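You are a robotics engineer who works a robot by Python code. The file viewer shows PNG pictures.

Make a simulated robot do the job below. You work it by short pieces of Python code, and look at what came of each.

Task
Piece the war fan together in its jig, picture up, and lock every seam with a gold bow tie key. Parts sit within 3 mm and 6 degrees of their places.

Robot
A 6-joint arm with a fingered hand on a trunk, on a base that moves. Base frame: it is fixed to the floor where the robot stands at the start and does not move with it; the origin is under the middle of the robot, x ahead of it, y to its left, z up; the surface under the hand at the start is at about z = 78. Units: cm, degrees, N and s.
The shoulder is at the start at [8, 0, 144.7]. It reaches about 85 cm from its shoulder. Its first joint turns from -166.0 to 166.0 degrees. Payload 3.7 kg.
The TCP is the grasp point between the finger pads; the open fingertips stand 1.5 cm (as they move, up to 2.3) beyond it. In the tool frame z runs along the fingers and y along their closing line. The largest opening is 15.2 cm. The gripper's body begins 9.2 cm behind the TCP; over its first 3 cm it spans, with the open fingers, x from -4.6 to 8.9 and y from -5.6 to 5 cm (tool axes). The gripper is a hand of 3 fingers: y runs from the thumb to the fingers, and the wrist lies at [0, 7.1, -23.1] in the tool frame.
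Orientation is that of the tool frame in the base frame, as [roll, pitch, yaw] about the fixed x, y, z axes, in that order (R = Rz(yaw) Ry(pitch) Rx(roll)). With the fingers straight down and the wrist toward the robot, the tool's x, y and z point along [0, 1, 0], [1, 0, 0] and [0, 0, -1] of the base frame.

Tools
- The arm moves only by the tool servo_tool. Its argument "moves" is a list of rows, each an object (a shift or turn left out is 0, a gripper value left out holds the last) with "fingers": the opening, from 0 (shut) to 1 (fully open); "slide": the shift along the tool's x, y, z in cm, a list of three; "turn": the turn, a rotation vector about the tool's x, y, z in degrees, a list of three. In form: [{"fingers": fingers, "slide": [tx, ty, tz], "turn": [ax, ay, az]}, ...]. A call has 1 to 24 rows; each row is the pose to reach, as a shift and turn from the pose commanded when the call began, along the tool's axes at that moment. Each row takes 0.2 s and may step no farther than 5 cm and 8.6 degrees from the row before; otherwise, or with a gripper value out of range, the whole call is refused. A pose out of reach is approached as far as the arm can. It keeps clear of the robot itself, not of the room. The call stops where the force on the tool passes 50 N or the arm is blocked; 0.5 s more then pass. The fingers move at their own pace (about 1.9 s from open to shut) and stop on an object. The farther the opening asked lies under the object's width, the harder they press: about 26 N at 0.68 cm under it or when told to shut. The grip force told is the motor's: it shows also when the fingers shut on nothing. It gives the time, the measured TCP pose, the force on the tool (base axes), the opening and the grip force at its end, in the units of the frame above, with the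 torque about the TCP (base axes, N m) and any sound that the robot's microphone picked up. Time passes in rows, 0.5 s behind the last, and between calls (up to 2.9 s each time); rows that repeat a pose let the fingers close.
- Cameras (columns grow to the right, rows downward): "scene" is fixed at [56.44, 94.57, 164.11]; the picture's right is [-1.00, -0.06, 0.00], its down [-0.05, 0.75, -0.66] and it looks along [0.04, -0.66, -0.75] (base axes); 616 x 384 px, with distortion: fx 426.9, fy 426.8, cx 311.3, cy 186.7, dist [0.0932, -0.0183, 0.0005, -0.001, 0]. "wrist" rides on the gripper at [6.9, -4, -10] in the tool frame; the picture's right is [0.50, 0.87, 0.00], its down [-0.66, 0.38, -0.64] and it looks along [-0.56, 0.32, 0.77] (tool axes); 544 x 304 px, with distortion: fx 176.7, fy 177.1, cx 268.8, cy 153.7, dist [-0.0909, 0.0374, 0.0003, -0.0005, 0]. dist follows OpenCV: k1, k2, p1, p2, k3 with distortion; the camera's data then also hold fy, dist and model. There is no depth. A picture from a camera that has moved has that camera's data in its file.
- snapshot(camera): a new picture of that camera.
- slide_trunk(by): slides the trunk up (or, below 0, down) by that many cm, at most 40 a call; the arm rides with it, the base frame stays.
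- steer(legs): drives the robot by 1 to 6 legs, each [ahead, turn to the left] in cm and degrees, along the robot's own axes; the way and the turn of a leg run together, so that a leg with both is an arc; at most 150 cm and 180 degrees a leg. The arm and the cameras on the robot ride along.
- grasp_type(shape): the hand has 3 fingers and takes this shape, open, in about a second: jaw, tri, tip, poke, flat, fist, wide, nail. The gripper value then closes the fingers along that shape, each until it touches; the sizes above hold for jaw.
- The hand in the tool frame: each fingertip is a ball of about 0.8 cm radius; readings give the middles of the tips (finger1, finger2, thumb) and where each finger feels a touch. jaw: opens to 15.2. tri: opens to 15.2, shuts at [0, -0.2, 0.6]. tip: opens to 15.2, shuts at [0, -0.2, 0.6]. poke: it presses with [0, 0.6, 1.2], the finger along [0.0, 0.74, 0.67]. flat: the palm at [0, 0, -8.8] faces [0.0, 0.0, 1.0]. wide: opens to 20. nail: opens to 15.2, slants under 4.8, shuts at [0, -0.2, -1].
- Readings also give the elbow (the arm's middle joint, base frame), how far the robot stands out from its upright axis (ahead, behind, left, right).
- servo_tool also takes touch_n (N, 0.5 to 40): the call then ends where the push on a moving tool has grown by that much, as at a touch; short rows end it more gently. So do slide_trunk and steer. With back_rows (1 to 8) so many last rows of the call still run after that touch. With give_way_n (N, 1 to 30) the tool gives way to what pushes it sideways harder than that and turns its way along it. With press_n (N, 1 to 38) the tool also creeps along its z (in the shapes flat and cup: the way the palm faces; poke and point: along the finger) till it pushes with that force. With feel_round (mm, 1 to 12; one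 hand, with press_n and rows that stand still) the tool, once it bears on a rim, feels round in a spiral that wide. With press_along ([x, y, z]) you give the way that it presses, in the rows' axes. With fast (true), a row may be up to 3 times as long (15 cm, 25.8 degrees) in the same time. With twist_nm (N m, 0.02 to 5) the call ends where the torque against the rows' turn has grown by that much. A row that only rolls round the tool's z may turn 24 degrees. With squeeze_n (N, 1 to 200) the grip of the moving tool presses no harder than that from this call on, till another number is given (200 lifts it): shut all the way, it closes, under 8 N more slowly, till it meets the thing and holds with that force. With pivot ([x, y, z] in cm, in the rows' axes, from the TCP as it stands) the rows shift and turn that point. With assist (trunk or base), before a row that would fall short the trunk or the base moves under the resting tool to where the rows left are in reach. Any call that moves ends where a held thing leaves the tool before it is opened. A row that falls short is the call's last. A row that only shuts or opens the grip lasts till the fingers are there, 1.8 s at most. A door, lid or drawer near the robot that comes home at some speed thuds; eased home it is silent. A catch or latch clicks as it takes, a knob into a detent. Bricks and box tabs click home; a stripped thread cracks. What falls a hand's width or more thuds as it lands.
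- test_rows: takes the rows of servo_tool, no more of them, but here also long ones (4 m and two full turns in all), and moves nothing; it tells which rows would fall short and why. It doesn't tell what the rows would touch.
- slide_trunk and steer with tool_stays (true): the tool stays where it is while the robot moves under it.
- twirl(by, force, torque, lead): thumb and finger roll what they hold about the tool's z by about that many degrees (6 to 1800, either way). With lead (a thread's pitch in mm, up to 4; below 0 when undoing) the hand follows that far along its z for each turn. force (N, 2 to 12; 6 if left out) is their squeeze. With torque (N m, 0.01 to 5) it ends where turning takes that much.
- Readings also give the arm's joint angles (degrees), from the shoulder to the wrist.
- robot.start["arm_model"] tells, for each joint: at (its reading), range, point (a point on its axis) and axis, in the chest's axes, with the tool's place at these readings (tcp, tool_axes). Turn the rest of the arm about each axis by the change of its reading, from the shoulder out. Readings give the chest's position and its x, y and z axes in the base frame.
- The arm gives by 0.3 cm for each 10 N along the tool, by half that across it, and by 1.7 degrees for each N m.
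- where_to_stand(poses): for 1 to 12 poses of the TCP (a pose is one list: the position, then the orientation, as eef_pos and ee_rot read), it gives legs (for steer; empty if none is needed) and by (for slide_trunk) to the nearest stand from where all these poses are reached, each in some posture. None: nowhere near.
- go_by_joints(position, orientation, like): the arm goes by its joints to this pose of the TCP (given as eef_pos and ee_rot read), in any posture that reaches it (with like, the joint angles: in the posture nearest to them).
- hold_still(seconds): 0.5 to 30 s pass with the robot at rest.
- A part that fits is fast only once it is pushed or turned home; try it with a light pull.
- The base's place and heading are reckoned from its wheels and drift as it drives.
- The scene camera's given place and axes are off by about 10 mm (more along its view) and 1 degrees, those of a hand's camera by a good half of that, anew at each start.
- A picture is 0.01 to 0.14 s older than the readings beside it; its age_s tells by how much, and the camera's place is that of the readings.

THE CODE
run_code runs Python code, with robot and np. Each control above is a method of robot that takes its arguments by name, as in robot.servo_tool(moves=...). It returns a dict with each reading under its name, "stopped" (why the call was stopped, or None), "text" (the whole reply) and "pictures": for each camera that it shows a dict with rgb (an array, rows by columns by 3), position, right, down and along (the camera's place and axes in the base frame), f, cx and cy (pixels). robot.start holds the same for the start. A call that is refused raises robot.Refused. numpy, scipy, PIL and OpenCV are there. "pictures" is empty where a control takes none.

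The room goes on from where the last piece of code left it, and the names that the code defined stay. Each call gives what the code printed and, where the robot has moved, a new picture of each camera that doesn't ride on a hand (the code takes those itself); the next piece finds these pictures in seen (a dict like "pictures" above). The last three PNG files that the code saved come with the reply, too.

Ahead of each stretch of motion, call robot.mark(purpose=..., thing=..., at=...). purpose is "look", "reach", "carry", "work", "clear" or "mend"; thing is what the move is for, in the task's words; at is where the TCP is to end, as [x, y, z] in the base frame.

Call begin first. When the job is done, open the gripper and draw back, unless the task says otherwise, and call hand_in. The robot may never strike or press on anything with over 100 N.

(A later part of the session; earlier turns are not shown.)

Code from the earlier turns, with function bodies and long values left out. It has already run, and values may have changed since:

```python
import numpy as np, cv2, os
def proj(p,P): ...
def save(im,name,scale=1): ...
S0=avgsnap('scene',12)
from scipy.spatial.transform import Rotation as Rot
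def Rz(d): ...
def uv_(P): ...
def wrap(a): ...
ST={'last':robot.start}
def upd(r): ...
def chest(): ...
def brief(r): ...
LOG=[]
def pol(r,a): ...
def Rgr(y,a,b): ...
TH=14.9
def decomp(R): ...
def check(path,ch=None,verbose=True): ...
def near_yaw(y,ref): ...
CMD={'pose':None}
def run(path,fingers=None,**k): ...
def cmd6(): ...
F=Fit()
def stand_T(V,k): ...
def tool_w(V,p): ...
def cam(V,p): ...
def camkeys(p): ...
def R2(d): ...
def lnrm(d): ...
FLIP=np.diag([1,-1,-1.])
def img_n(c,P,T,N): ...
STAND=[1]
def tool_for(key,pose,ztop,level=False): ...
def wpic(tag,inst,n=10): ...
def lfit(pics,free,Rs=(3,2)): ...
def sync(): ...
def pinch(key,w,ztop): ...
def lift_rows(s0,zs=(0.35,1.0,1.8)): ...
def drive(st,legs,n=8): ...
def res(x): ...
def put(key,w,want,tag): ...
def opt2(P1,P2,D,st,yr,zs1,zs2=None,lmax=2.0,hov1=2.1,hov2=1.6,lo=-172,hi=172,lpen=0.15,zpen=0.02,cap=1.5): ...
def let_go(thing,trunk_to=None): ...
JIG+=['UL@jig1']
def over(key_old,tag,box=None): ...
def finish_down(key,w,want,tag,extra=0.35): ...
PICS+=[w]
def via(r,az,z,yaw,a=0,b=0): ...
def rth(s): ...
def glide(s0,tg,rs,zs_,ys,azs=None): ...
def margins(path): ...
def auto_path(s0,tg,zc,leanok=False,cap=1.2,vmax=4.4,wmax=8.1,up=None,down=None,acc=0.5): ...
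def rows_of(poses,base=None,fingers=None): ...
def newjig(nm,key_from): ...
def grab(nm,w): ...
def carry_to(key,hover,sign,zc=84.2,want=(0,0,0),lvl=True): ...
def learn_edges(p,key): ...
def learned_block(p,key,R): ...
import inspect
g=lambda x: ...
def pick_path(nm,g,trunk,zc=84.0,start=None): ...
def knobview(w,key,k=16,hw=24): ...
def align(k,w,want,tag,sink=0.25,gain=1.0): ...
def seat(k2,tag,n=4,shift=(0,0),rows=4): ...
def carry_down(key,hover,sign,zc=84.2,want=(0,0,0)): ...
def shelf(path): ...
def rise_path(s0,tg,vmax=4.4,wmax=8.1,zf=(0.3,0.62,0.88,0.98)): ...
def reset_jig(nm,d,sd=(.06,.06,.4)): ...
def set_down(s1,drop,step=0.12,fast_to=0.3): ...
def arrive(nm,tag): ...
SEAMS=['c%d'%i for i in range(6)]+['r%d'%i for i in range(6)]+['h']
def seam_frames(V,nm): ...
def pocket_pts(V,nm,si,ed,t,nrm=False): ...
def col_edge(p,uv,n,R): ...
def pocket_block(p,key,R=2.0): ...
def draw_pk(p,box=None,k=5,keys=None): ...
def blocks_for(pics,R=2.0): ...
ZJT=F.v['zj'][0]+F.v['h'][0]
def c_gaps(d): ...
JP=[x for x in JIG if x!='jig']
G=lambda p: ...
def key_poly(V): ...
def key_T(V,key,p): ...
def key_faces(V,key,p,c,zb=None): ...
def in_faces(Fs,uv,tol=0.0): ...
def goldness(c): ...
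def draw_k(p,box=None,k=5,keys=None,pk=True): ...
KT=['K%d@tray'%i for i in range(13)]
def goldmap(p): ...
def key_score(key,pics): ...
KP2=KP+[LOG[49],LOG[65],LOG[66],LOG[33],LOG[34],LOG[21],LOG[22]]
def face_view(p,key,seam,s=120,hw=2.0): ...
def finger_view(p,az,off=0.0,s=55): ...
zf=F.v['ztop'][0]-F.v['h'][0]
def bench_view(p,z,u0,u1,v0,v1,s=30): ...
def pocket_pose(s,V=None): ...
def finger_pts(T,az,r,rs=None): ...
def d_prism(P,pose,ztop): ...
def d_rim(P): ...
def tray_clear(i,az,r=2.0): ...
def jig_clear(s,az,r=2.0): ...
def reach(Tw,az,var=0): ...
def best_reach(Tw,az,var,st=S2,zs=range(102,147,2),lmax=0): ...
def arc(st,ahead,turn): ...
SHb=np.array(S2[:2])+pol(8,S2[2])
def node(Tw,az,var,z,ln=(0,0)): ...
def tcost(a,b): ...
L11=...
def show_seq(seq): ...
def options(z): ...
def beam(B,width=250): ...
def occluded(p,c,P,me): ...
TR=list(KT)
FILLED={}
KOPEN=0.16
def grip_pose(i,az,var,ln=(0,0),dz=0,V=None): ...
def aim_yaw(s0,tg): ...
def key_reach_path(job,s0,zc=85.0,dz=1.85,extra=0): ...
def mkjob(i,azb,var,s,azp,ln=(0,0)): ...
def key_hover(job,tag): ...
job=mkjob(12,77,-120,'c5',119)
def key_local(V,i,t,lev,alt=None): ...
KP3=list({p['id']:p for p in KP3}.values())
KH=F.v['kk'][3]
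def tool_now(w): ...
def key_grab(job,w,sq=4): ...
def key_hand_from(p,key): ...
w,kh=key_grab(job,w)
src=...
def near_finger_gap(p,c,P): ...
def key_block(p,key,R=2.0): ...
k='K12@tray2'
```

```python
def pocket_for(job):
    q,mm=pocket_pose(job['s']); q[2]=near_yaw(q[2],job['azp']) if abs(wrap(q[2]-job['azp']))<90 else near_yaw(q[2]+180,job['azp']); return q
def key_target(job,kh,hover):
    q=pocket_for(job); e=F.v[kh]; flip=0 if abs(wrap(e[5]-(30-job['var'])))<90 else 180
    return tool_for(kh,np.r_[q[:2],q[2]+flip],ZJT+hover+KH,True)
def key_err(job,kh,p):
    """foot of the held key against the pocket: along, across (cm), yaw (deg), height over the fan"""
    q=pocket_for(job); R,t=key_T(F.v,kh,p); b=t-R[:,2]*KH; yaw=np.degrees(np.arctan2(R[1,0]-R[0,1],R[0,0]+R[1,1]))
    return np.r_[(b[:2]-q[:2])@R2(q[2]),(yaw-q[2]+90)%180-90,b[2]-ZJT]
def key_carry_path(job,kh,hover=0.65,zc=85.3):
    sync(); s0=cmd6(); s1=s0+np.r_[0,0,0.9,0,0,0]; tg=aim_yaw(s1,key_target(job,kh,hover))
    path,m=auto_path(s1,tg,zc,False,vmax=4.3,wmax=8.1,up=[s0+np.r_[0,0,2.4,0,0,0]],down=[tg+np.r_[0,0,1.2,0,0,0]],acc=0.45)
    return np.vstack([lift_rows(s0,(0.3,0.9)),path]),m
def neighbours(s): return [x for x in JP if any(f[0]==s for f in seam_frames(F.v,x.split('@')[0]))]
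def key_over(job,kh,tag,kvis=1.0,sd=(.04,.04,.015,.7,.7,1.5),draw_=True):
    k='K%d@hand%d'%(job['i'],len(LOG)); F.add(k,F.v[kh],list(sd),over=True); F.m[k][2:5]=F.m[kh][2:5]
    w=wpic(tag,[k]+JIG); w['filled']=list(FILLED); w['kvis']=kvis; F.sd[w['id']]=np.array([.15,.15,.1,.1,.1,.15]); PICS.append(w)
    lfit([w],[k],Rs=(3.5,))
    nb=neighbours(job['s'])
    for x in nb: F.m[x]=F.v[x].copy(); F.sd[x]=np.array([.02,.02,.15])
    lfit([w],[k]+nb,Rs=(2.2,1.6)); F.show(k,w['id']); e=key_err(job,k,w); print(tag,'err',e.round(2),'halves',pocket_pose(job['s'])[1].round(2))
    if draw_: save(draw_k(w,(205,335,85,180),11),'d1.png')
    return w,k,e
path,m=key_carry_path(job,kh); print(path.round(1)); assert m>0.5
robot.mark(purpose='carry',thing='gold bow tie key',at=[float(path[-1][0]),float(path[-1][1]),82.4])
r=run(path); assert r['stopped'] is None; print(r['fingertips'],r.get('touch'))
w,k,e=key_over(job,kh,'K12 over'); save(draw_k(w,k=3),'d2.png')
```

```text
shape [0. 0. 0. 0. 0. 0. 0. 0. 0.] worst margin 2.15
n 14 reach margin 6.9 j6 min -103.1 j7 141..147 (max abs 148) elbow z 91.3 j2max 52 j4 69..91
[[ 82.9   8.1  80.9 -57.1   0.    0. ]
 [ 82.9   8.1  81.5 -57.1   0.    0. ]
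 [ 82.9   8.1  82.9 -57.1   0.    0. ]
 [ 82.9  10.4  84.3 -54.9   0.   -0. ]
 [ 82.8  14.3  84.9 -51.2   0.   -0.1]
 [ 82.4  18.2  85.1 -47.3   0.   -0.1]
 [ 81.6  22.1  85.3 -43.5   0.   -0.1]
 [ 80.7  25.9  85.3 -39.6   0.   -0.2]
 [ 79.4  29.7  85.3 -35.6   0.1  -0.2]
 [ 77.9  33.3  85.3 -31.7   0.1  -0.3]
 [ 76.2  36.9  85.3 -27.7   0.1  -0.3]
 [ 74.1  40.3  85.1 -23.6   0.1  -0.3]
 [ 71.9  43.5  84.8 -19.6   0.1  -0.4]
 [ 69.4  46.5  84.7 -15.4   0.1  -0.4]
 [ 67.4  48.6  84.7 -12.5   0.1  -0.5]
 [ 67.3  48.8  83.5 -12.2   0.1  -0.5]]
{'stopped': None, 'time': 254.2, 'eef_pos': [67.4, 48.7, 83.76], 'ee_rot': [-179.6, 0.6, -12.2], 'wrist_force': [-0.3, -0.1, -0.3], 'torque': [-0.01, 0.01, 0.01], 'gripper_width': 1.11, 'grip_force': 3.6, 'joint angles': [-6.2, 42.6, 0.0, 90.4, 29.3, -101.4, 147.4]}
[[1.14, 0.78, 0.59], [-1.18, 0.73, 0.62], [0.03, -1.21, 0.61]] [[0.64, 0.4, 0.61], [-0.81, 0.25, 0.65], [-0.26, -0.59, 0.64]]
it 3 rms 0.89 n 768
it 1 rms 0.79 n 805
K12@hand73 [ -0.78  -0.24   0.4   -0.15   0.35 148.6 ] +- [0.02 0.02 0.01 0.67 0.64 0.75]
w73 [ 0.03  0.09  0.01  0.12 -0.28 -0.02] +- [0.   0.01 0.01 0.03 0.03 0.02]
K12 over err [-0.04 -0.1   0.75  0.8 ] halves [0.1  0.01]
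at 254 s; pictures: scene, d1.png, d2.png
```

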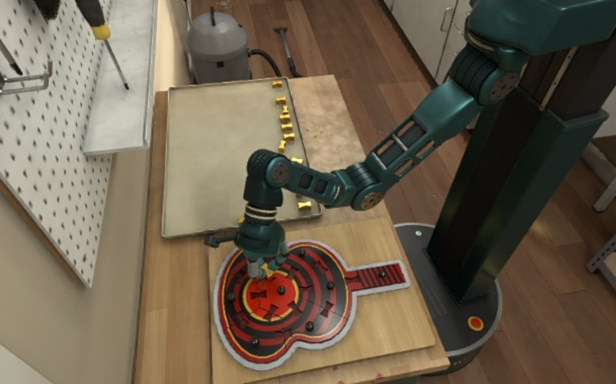

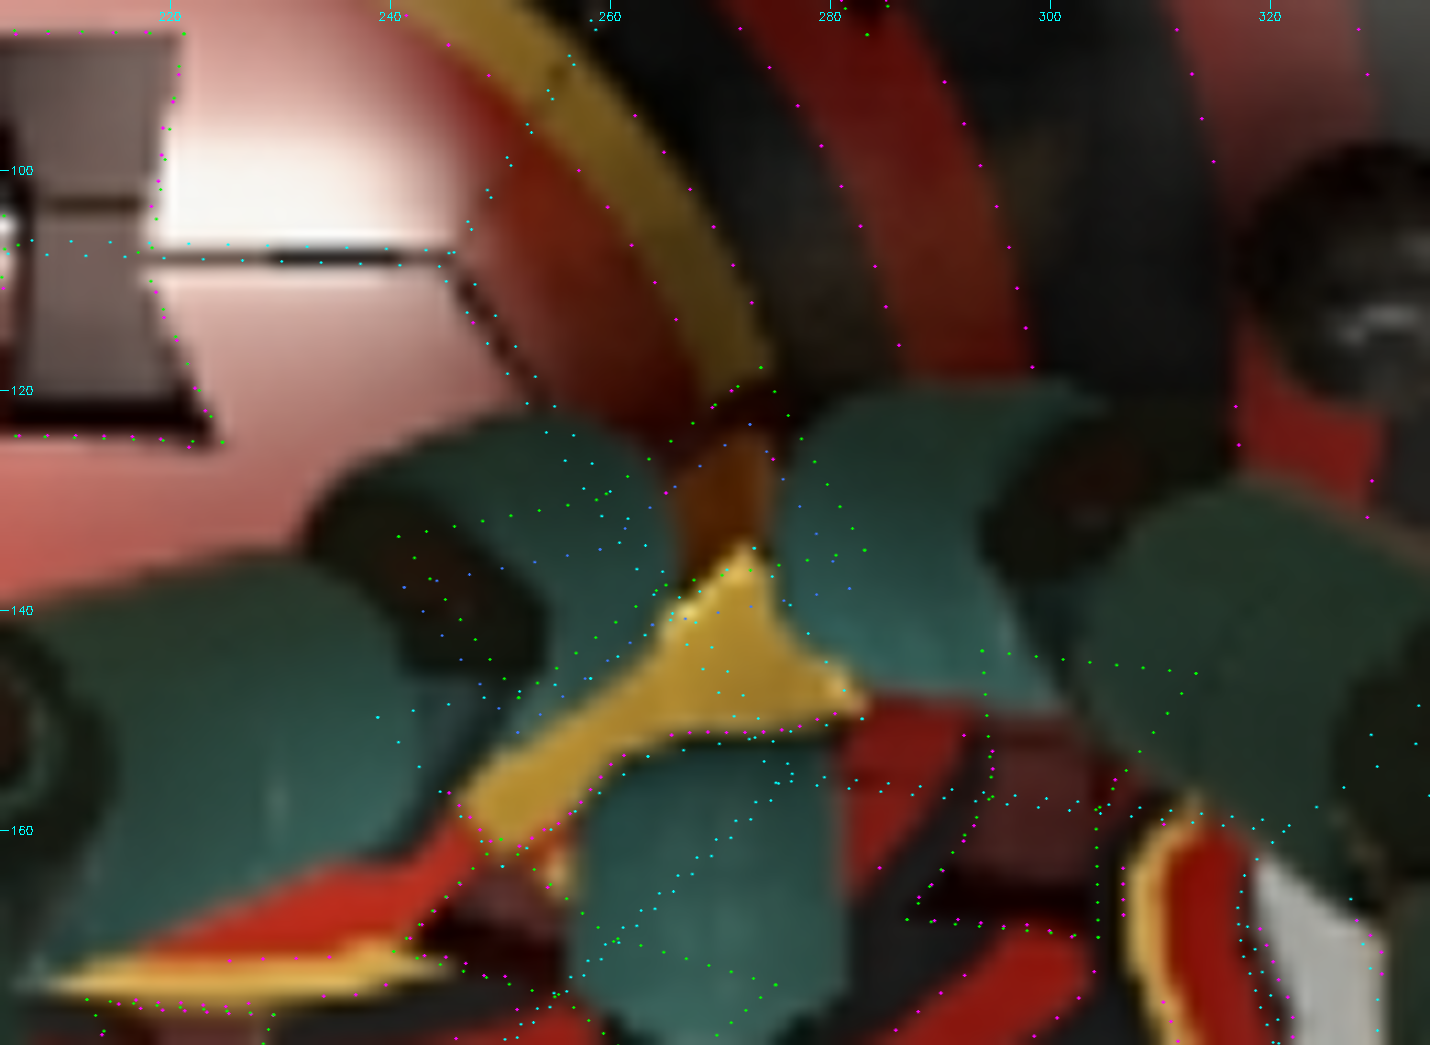

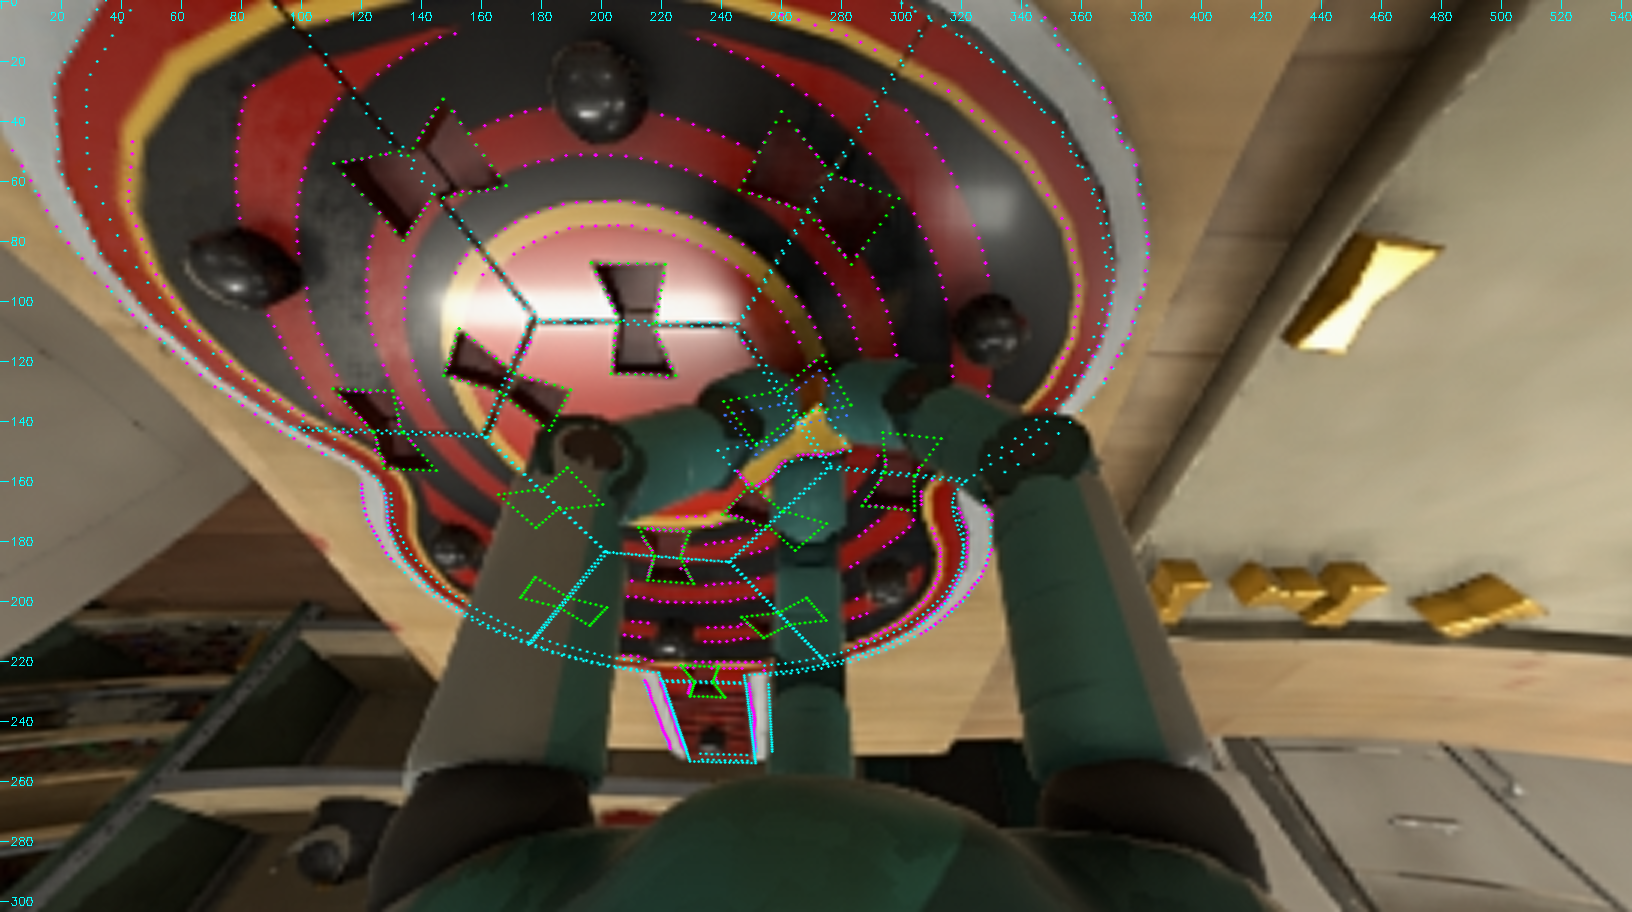

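```python
def key_delta(job,e,want=(0,0,0),gain=1.0):
    q=pocket_for(job); d=(np.array(want)-e[:3])*gain; return np.r_[R2(q[2]-F.v['st2'][2])@d[:2],0,d[2],0,0]
def about_key(s0,d,kh):
    """shift d, with its turn taken about the key's middle"""
    R=Rgr(*s0[3:]); a=R@F.v[kh][:3]; s=s0+d; s[:2]+=(a-Rz(d[3])@a)[:2]; return s
def key_align(job,k,e,tag,to=0.22,gain=0.9):
    sync(); s0=cmd6(); s1=about_key(s0,key_delta(job,e,gain=gain),k); dz=max(0,e[3]-to)
    path=np.array([s0+(s1-s0)*f+np.r_[0,0,-dz*g_,0,0,0] for f,g_ in ((0.8,0.35),(1,0.8),(1,1))]); check(path,verbose=False); r=run(path)
    return key_over(job,k,tag)
w,k,e=key_align(job,k,e,'K12 low')
```

```text
{'stopped': None, 'time': 255.2, 'eef_pos': [67.19, 48.65, 83.08], 'ee_rot': [-179.5, 0.6, -12.7], 'wrist_force': [0.0, -0.8, -1.0], 'torque': [0.01, -0.02, 0.01], 'gripper_width': 1.0, 'grip_force': 4.3, 'joint angles': [-6.2, 41.8, 0.0, 90.7, 29.0, -100.8, 147.5]}
it 3 rms 0.91 n 770
it 2 rms 0.84 n 792
K12@hand74 [ -0.73  -0.24   0.41  -0.3    1.21 147.42] +- [0.02 0.02 0.01 0.65 0.64 0.66]
w74 [ 0.04  0.09  0.01  0.08 -0.2  -0.03] +- [0.   0.01 0.01 0.03 0.03 0.02]
K12 low err [-0.08  0.01 -0.95  0.21] halves [0.09 0.01]
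at 255 s; pictures: scene, d1.png
```

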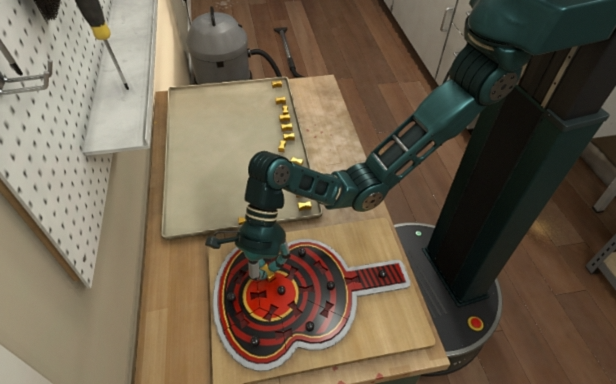

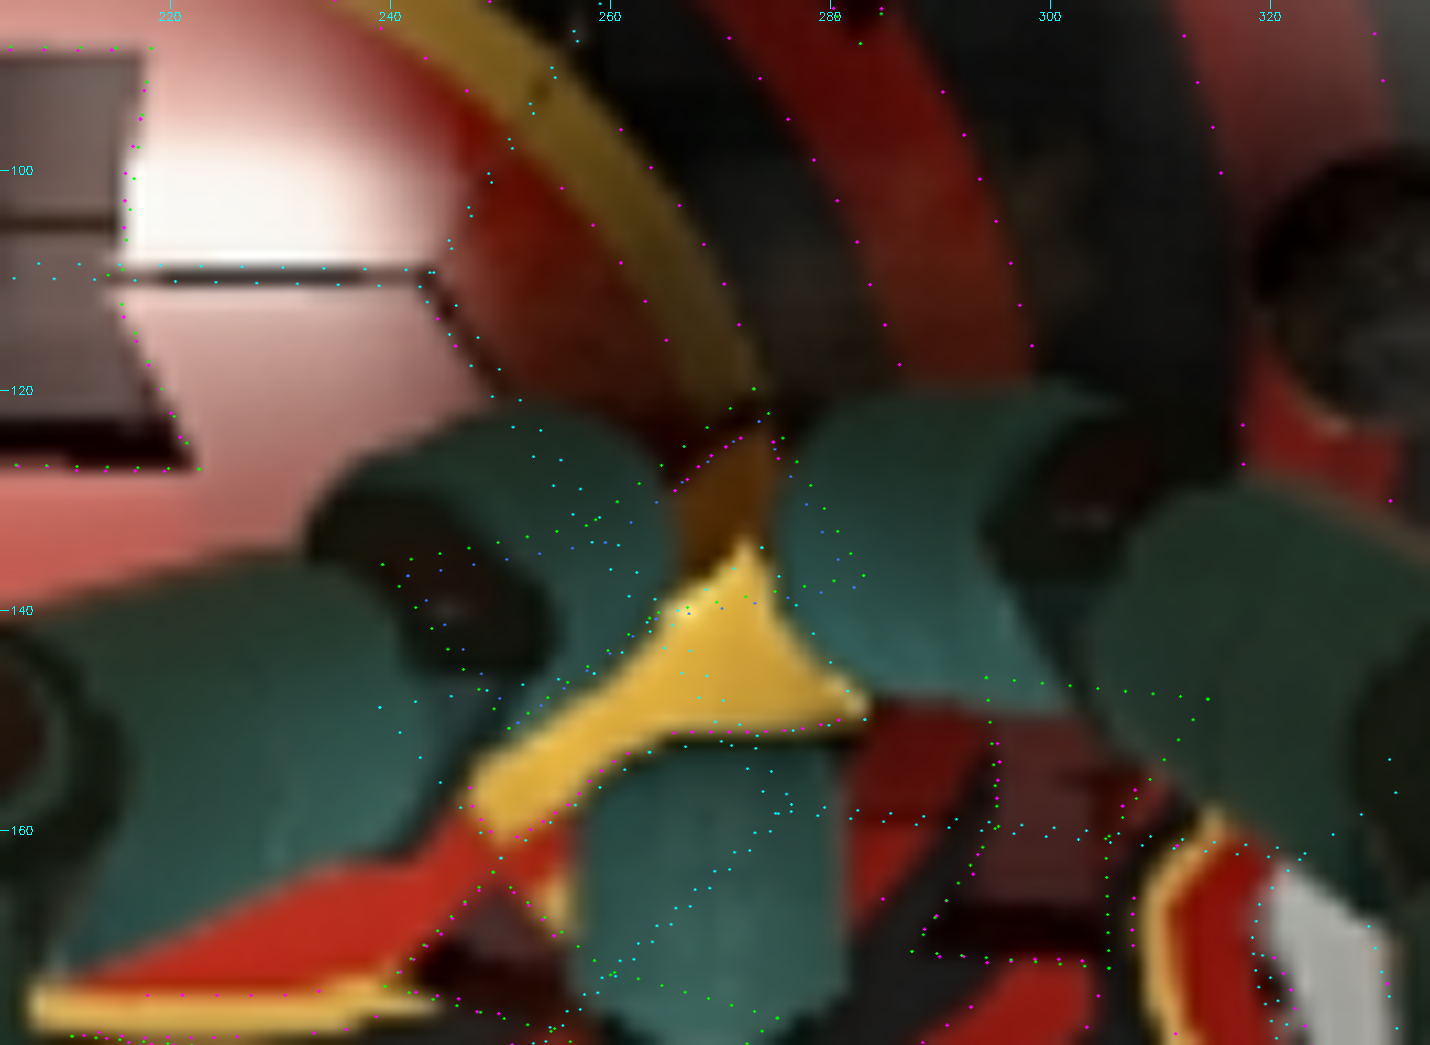

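```python
def key_down(job,k,e,tag,gain=0.7,depth=0.6,tn=3):
    sync(); s0=cmd6(); s1=about_key(s0,key_delta(job,e,gain=gain),k)
    dz=np.r_[0.06,np.arange(0.16,e[3]+depth+0.01,0.13)]
    path=np.array([s1+np.r_[0,0,-d,0,0,0] for d in dz]); check(path,verbose=False); r=run(path,touch_n=tn); print(r.get('touch'))
    return key_over(job,k,tag,kvis=0.7)
w,k,e=key_down(job,k,e,'K12 down',gain=0.6)
```

```text
{'stopped': None, 'time': 256.9, 'eef_pos': [67.16, 48.79, 82.36], 'ee_rot': [-179.5, 0.7, -12.2], 'wrist_force': [-0.2, 0.4, 0.8], 'torque': [0.01, 0.02, 0.02], 'gripper_width': 0.99, 'grip_force': 3.5, 'joint angles': [-6.2, 41.2, 0.0, 90.1, 29.1, -99.9, 146.6]}
[[0.72, 0.41, 0.59], [-0.83, 0.26, 0.56], [-0.13, -0.48, 0.75]]
it 3 rms 0.91 n 738
it 2 rms 0.81 n 766
K12@hand75 [ -0.74  -0.22   0.4   -0.34   0.42 147.49] +- [0.02 0.02 0.01 0.68 0.65 0.79]
w75 [ 0.04  0.   -0.03  0.07 -0.19  0.02] +- [0.   0.   0.01 0.03 0.03 0.03]
K12 down err [ 0.03  0.   -0.42 -0.48] halves [0.08 0.01]
at 257 s; pictures: scene, d1.png
```

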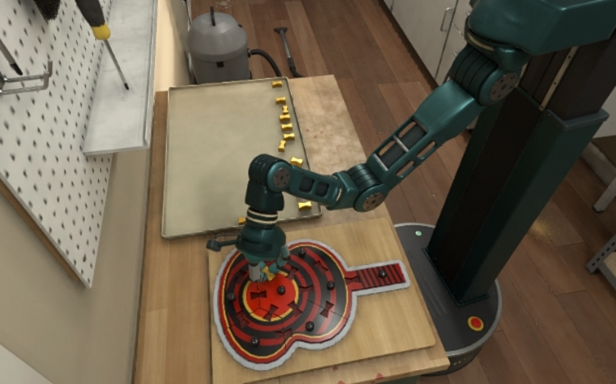

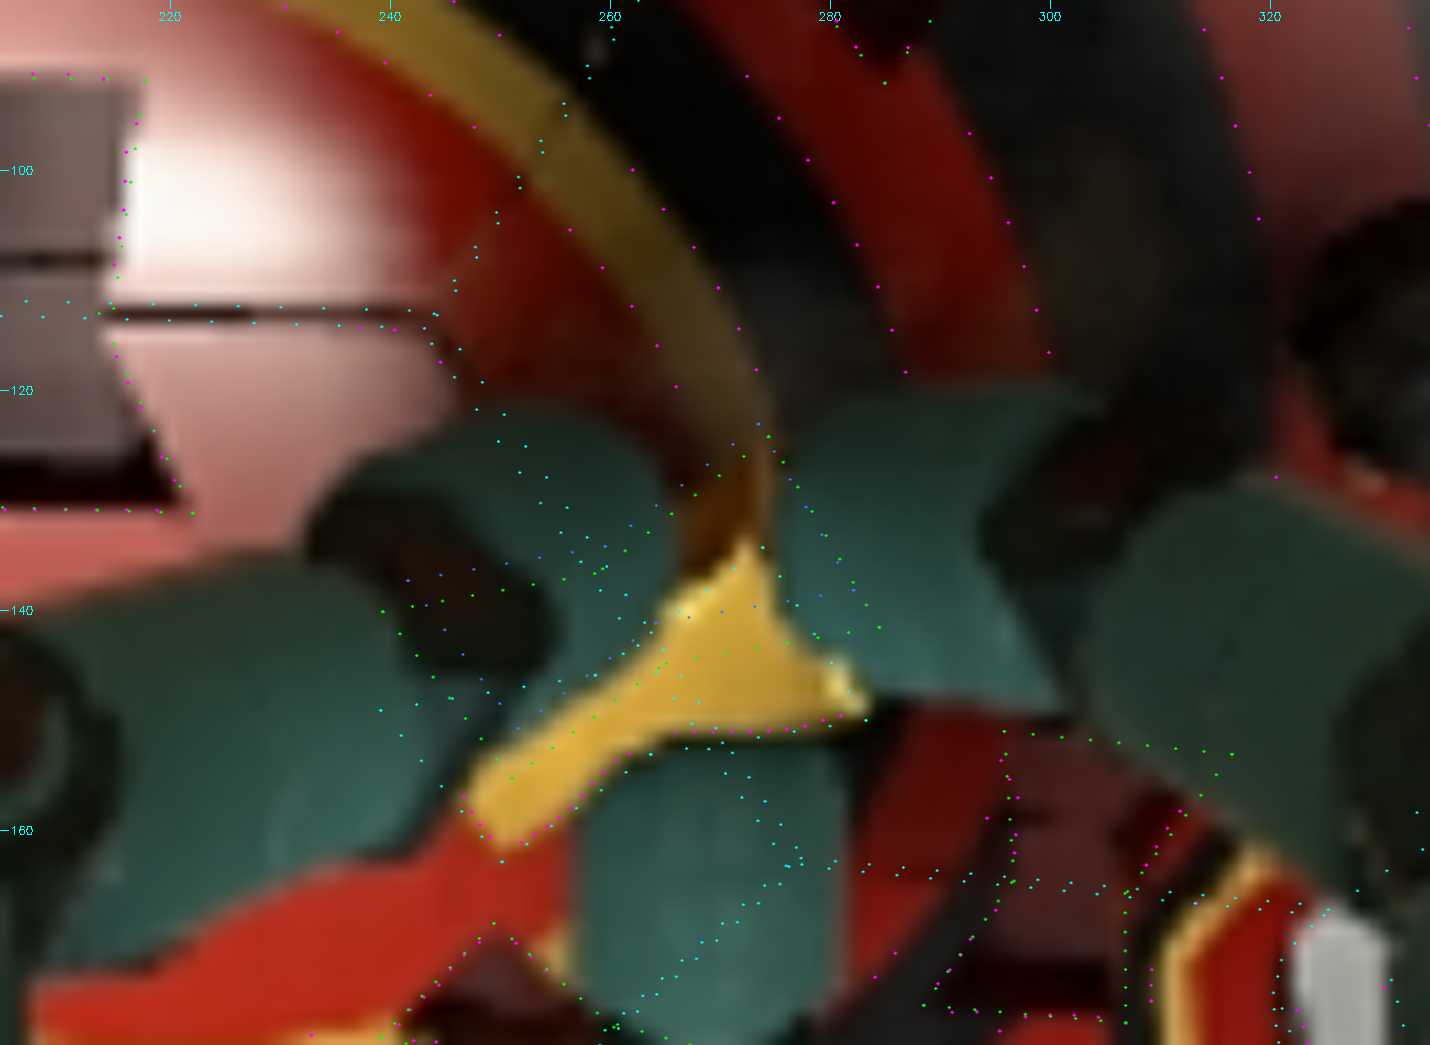

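```python
def key_release(job,k,w,up=2.0):
    sync(); s0=cmd6(); rel=np.array([s0+np.r_[0,0,dz,0,0,0] for dz in (0.05,0.1,0.2,0.8,up-0.4,up)])
    robot.mark(purpose='clear',thing='gold bow tie key',at=[float(x) for x in rel[-1][:3]])
    r=run(rel,fingers=KOPEN); print([l for l in r['text'].split('\n') if 'sound' in l or 'hear' in l]); return key_check(job)
def key_check(job,tag='left'):
    q=pocket_for(job); kj='K%d@jig'%job['i']; F.add(kj,np.r_[q,ZJT-0.8+KH],[.05,.05,1.5,.3],over=True)
    if kj not in JIG: JIG.append(kj)
    FILLED[job['s']]=kj; w=wpic('K%d '%job['i']+tag,JIG); w['filled']=list(FILLED); F.sd[w['id']]=np.array([.15,.15,.1,.1,.1,.15]); PICS.append(w)
    lfit([w],[kj],Rs=(3.5,2.5,1.6)); v=F.v[kj]; F.show(kj); print('key vs pocket',((v[:2]-q[:2])@R2(q[2])).round(2),round(v[2]-q[2],1),'foot depth %.2f'%(ZJT-(v[3]-KH)))
    save(draw_k(w,(205,335,85,180),11),'d2.png'); return w
w=key_release(job,k,w)
```

```text
{'stopped': None, 'time': 259.3, 'eef_pos': [67.11, 48.88, 84.27], 'ee_rot': [-179.5, 0.6, -12.2], 'wrist_force': [-0.8, 0.9, -0.1], 'torque': [0.0, 0.0, -0.03], 'gripper_width': 2.48, 'grip_force': 0.1, 'joint angles': [-6.3, 43.0, 0.0, 91.3, 29.4, -102.5, 148.1]}
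[]
it 1 rms 0.77 n 863
K12@jig [ 68.74  48.27 135.05  81.78] +- [0.05 0.04 0.91 0.09]
key vs pocket [-0.01  0.01] 0.5 foot depth 0.71
at 259 s; pictures: scene, d2.png
```

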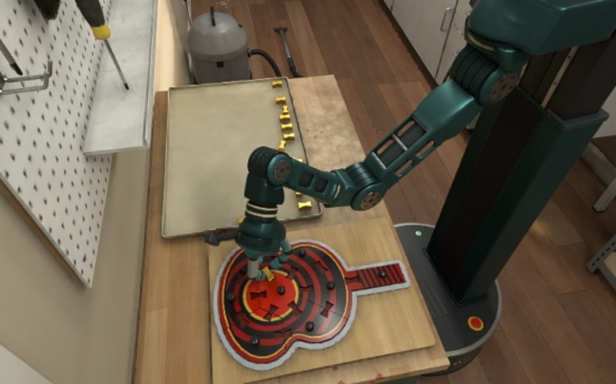

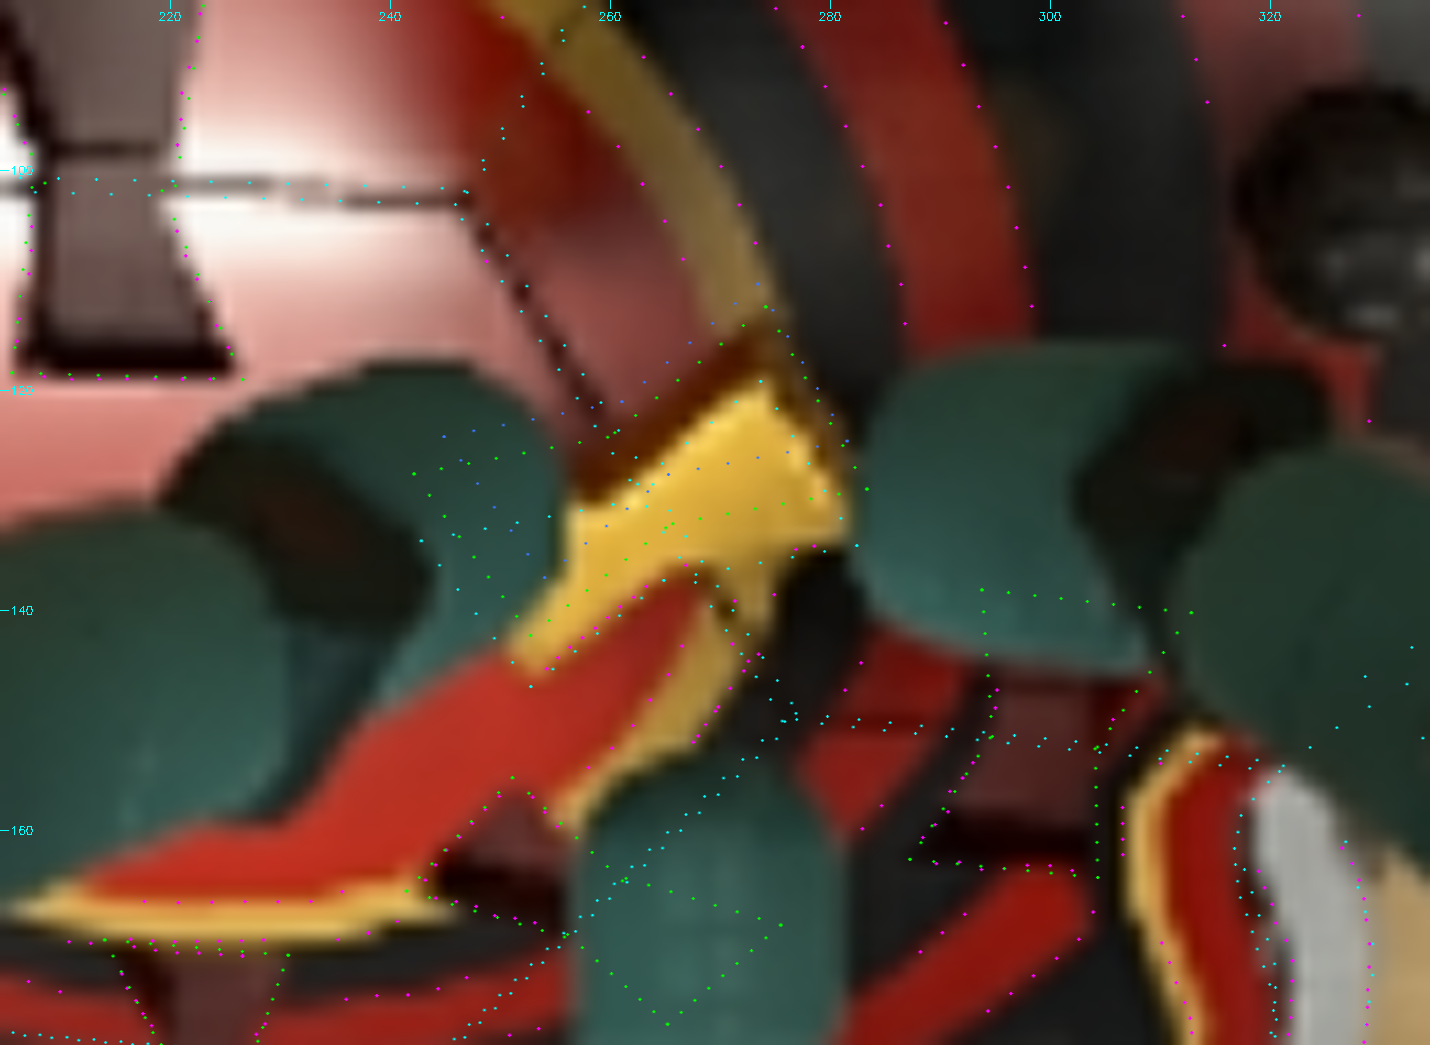

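```python
def now_node():
    sync(); s=cmd6(); Rs,ts=stand_T(F.v,STAND[0]); P=uv_(Rs@s[:3]+ts)[:2]; d=P-SHb
    return dict(j7=ST['last']['joint angles'][6],P=P,yaw=s[3]+F.v['st2'][2]-TH,a=np.degrees(np.arctan2(d[1],d[0])),r=np.linalg.norm(d))
TCL={(i,fl):tray_clear(i,F.v[KT[i]][2]+fl) for i in range(13) for fl in (0,180)}
LV=[114,105,118,122,126,130,134,138,142]; OPT={z:options(z) for z in LV}; RK={z:i for i,z in enumerate(LV)}
maxK={i:max([RK[z] for z in LV for o in OPT[z] if o['i']==i]) for i in range(13)}; maxS={s:max([RK[z] for z in LV for o in OPT[z] if o['s']==s]) for s in SEAMS}
for z in LV:
    for o in OPT[z]:
        if o['var']==0: o['c']-=0.3
TC={}; st0=now_node(); B=beam([(0,frozenset({12}),frozenset({'c5'}),st0,114,[])],900); print(B[0][0]); show_seq(B[0][5]); SEQ=B[0][5]
print({(i,fl):(round(v[0],2),{a:float(b) for a,b in v[1].items()}) for (i,fl),v in TCL.items() if v[0]>-0.1})
```

```text
32.256811942728284
z105 K11 az -179 var  120 j7  122 m0.8 (reach dy  -61) -> r5  az -121 j7  148 m1.4 dy   58 knob 0.37
z126 K10 az  168 var  120 j7  134 m3.9 (reach dy  -70) -> c2  az  -63 j7   97 m3.9 dy  128 knob 0.24
z126 K6  az  179 var  120 j7  144 m4.1 (reach dy -117) -> c1  az -125 j7  151 m6.1 dy   55 knob 1.31
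z126 K0  az   -6 var    0 j7  124 m6.0 (reach dy   -1) -> r4  az   -5 j7  144 m4.6 dy    1 knob 0.59
z126 K5  az   72 var -120 j7  136 m4.2 (reach dy  -42) -> c3  az  175 j7   99 m1.6 dy  103 knob 0.29
z126 K7  az -179 var    0 j7 -101 m3.5 (reach dy  124) -> r0  az  -64 j7 -137 m1.5 dy  115 knob 0.68
z126 K9  az   83 var  120 j7 -126 m6.6 (reach dy  -92) -> c0  az  179 j7 -151 m6.3 dy   96 knob 0.53
z126 K8  az  179 var    0 j7 -101 m5.4 (reach dy -119) -> r1  az    0 j7  152 m6.1 dy -180 knob 0.46
z142 K1  az -179 var -120 j7   52 m2.4 (reach dy   61) -> h   az -179 j7   85 m7.2 dy    0 knob 0.31
z142 K4  az  149 var -120 j7   56 m2.7 (reach dy  -31) -> r3  az  119 j7  133 m9.0 dy  -30 knob 0.64
z142 K2  az  -99 var  120 j7   80 m6.7 (reach dy   21) -> c4  az -125 j7  135 m5.0 dy  -26 knob 0.04
z142 K3  az -179 var  120 j7  159 m3.8 (reach dy  -53) -> r2  az -126 j7  156 m4.9 dy   52 knob 0.61
{(1, 180): (np.float64(0.53), {}), (2, 0): (np.float64(1.22), {3: -0.81}), (2, 180): (np.float64(1.07), {1: 0.07}), (3, 180): (np.float64(2.31), {2: -0.7}), (4, 180): (np.float64(0.79), {}), (5, 0): (np.float64(2.96), {6: -0.85}), (5, 180): (np.float64(2.48), {}), (6, 180): (np.float64(2.28), {}), (7, 180): (np.float64(2.31), {}), (8, 180): (np.float64(2.3), {9: -0.76}), (9, 0): (np.float64(0.13), {10: -0.3}), (9, 180): (np.float64(0.09), {8: -0.85}), (10, 180): (np.float64(1.91), {9: 0.18}), (11, 180): (np.float64(0.19), {}), (12, 0): (np.float64(15.65), {}), (12, 180): (np.float64(14.96), {})}
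at 259 s; pictures: scene
```

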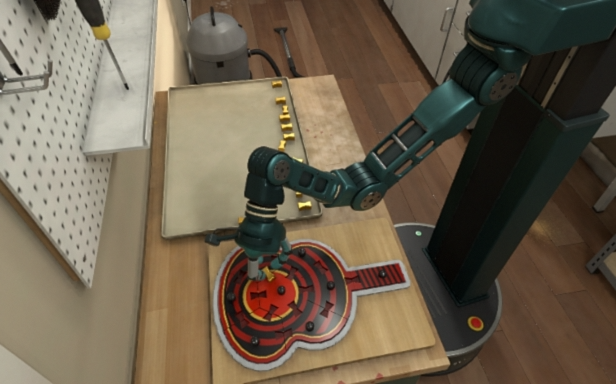

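```python
job=mkjob(11,180,120,'r5',-121,ln=tuple(L11)); sync(); s0=cmd6(); dzT=chest()[0][2]-105.0
tg=aim_yaw(s0,grip_pose(job['i'],job['az'],job['var'],job['ln'],1.75+dzT))
path,m=rise_path(s0,tg,zf=(0.25,0.45,0.7,0.92)); print(path.round(1),dzT,shelf(path).min()); assert m>0.5 and shelf(path).min()>3
robot.mark(purpose='reach',thing='gold bow tie key',at=[float(tg[0]),float(tg[1]),80.5])
r=run(path,fingers=KOPEN); assert r['stopped'] is None
w=key_hover(job,'K11 high'); save(draw_k(w,k=3),'d2.png'); save(bench_view(w,zf,60,76,-50,-28,50),'d3.png')
```

```text
[0. 0. 0. 0. 0. 0. 0. 0. 0.] worst 0.71
n 20 reach margin 0.7 j6 min -103.1 j7 148..123 (max abs 148) elbow z 92.0 j2max 77 j4 31..90
[[ 68.3  47.6  84.8 -13.8   0.1  -0.4]
 [ 70.6  45.3  85.5 -16.6   0.2  -0.3]
 [ 73.2  42.   86.2 -20.3   0.2  -0.2]
 [ 75.6  38.6  86.6 -23.8   0.3  -0.1]
 [ 77.9  35.   86.9 -27.3   0.3   0. ]
 [ 79.8  31.2  87.2 -30.8   0.4   0.1]
 [ 81.1  27.2  87.5 -34.4   0.4   0.3]
 [ 82.1  23.1  87.9 -37.9   0.4   0.4]
 [ 82.9  19.   88.2 -41.3   0.5   0.5]
 [ 83.6  14.8  88.5 -44.6   0.5   0.6]
 [ 84.1  10.7  88.8 -47.9   0.6   0.7]
 [ 84.3   6.4  89.1 -51.2   0.6   0.8]
 [ 84.2   2.2  89.4 -54.5   0.7   0.9]
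 [ 83.6  -1.9  89.8 -57.7   0.7   1. ]
 [ 82.7  -6.   90.2 -60.8   0.7   1.1]
 [ 81.5 -10.1  90.5 -63.9   0.8   1.2]
 [ 80.2 -14.1  90.8 -67.1   0.8   1.3]
 [ 78.6 -18.   91.  -70.2   0.9   1.4]
 [ 77.  -21.   91.2 -72.6   0.9   1.5]
 [ 76.2 -22.5  91.3 -73.8   0.9   1.6]] 9.040000000000006 7.626133263362818
{'stopped': None, 'time': 263.9, 'eef_pos': [76.14, -22.41, 91.02], 'ee_rot': [-178.9, -1.0, -73.7], 'wrist_force': [-1.1, -0.2, 0.0], 'torque': [0.0, -0.02, -0.01], 'gripper_width': 2.48, 'grip_force': 0.1, 'joint angles': [68.4, 77.3, 0.0, 28.5, 34.5, -83.1, 122.4]}
it 3 rms 0.73 n 123
K11@tray [ 76.06 -23.81  14.93] +- [0.03 0.04 0.72]
w77 [ 0.02 -0.01 -0.06 -0.1  -0.02  0.06] +- [0.04 0.04 0.06 0.08 0.1  0.07]
at 264 s; pictures: scene, d1.png, d2.png, d3.png
```

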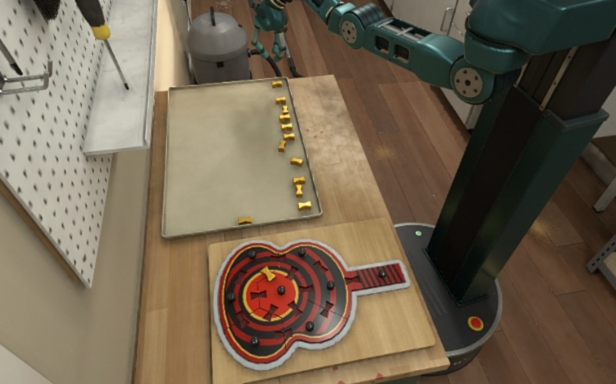

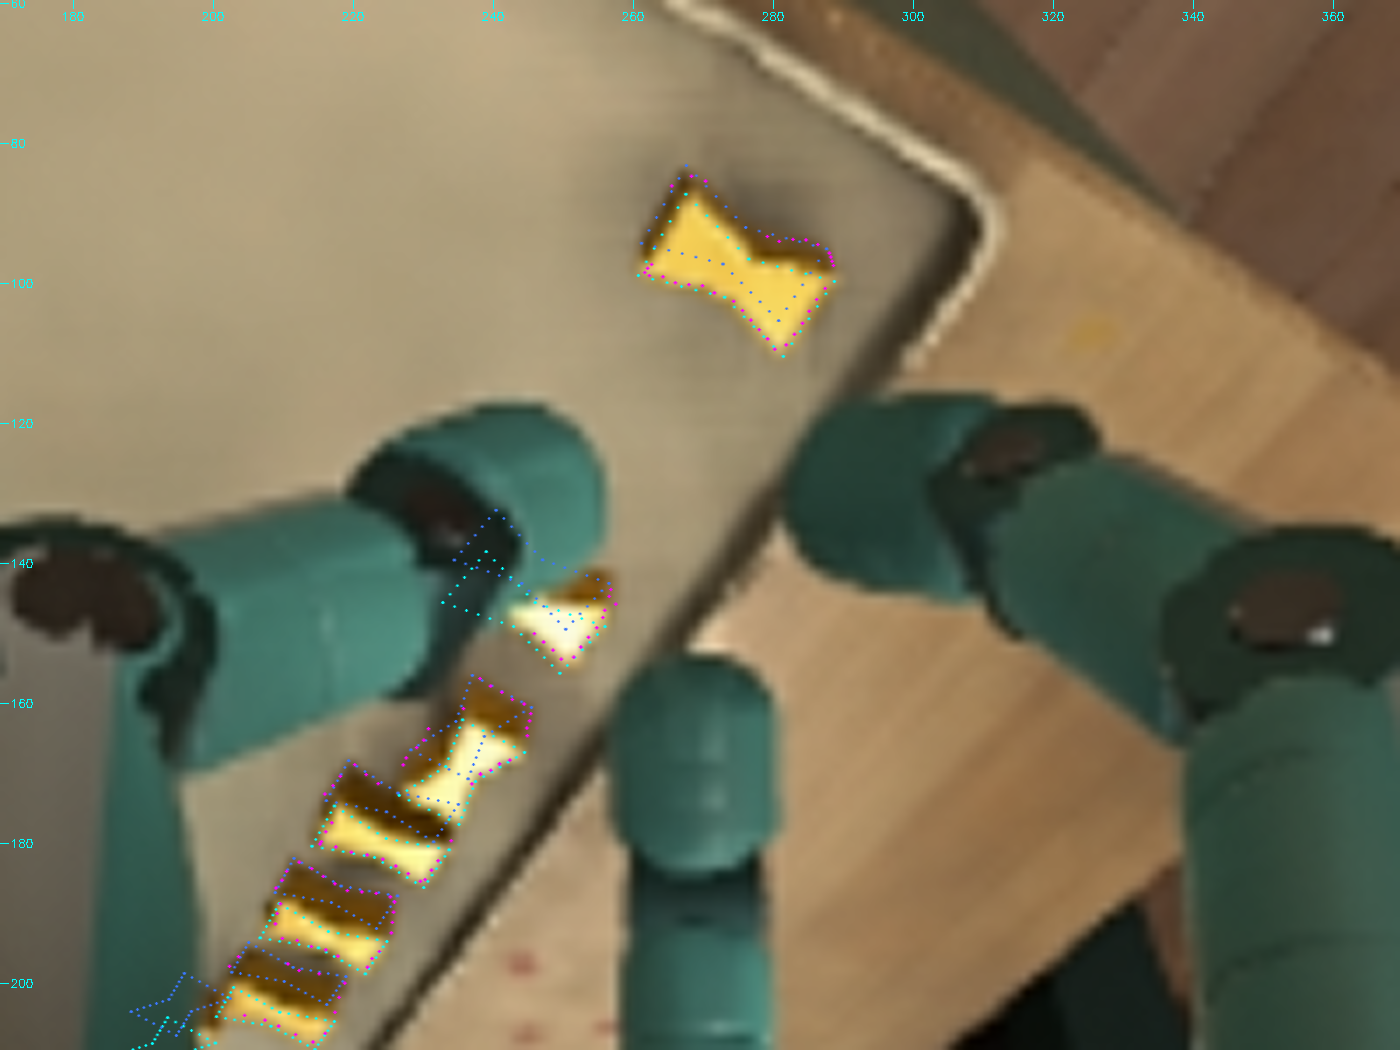

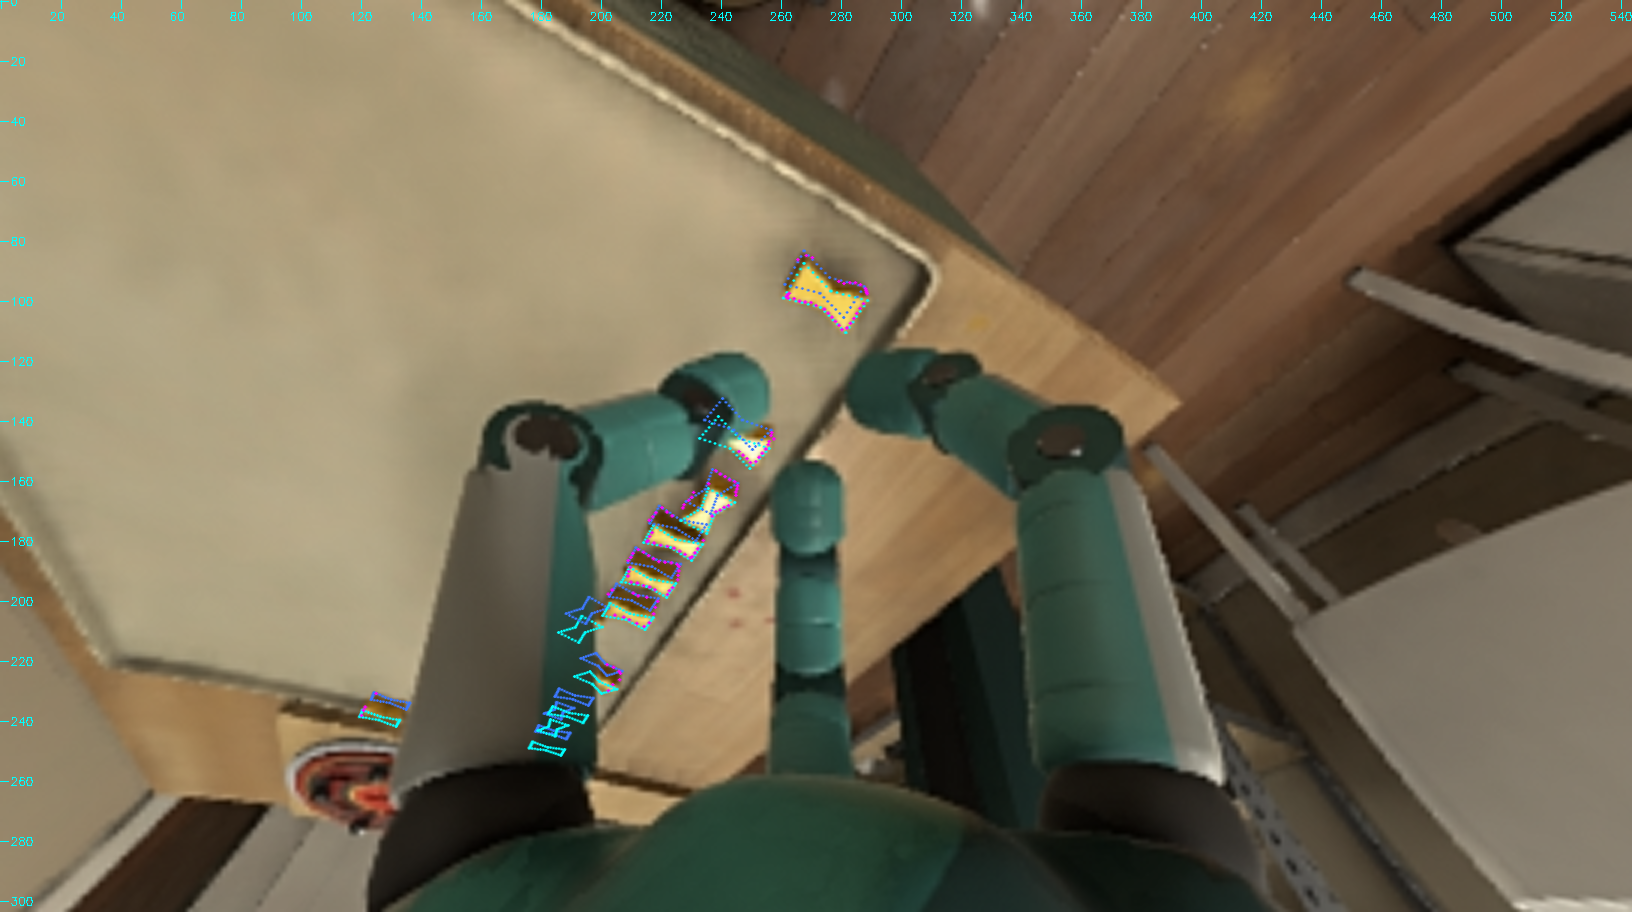

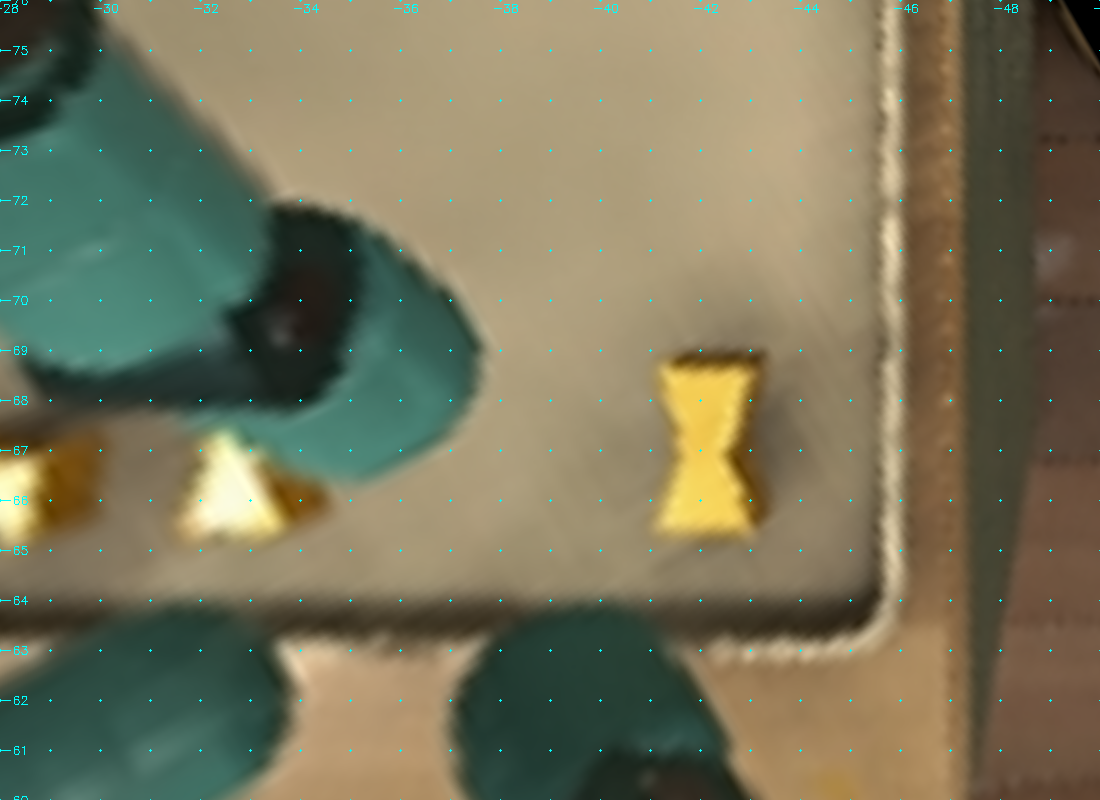

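```python
r=upd(robot.slide_trunk(by=float(-dzT+0.1))); CMD['pose']=None; brief(r)
w=key_hover(job,'K11 hover')
w,kh=key_grab(job,w)
```

```text
{'stopped': None, 'time': 265.5, 'eef_pos': [76.26, -22.57, 82.04], 'ee_rot': [-178.9, -1.0, -73.7], 'wrist_force': [-0.1, 0.3, 0.6], 'torque': [0.0, 0.03, 0.02], 'gripper_width': 2.48, 'grip_force': 0.0, 'joint angles': [68.3, 77.2, 0.0, 28.9, 34.4, -83.3, 122.5]}
it 3 rms 0.59 n 146
K11@tray [ 76.08 -23.85  15.74] +- [0.03 0.03 0.51]
w78 [-0.02  0.1   0.1  -0.05  0.02 -0.  ] +- [0.04 0.04 0.04 0.06 0.1  0.07]
shift [ 0.01 -0.12 -1.61  0.54  0.    0.  ]
n 6 reach margin 0.4 j6 min -83.0 j7 122..120 (max abs 122) elbow z 100.6 j2max 77 j4 27..28
{'stopped': None, 'time': 267.0, 'eef_pos': [76.25, -22.75, 80.44], 'ee_rot': [-179.0, -1.1, -73.2], 'wrist_force': [0.9, -0.2, -0.1], 'torque': [-0.01, 0.01, 0.01], 'gripper_width': 2.48, 'grip_force': 0.1, 'joint angles': [68.5, 77.3, 0.0, 25.1, 35.0, -80.6, 119.8]}
{'stopped': None, 'time': 268.5, 'eef_pos': [76.25, -22.74, 80.44], 'ee_rot': [-179.0, -1.1, -73.2], 'wrist_force': [-0.6, 0.0, 0.4], 'torque': [0.0, -0.01, 0.03], 'gripper_width': 1.23, 'grip_force': 3.8, 'joint angles': [68.5, 77.3, 0.0, 25.1, 34.9, -80.6, 119.8]}
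[[1.16, 0.67, 0.61], [-1.09, 0.6, 0.56], [0.11, -1.39, 0.57]] [[0.58, 0.47, 0.62], [-0.45, 0.47, 0.6], [0.02, -0.8, 0.51]]
it 3 rms 0.69 n 134
K11@tray2 [ 76.18 -23.99  15.49] +- [0.02 0.02 0.52]
w79 [ 0.01  0.06  0.02 -0.09  0.04  0.05] +- [0.03 0.03 0.03 0.05 0.1  0.05]
in hand [ 0.04  0.86  0.24 -0.92 -1.17 89.78]
at 268 s; pictures: scene, d1.png, d2.png
```

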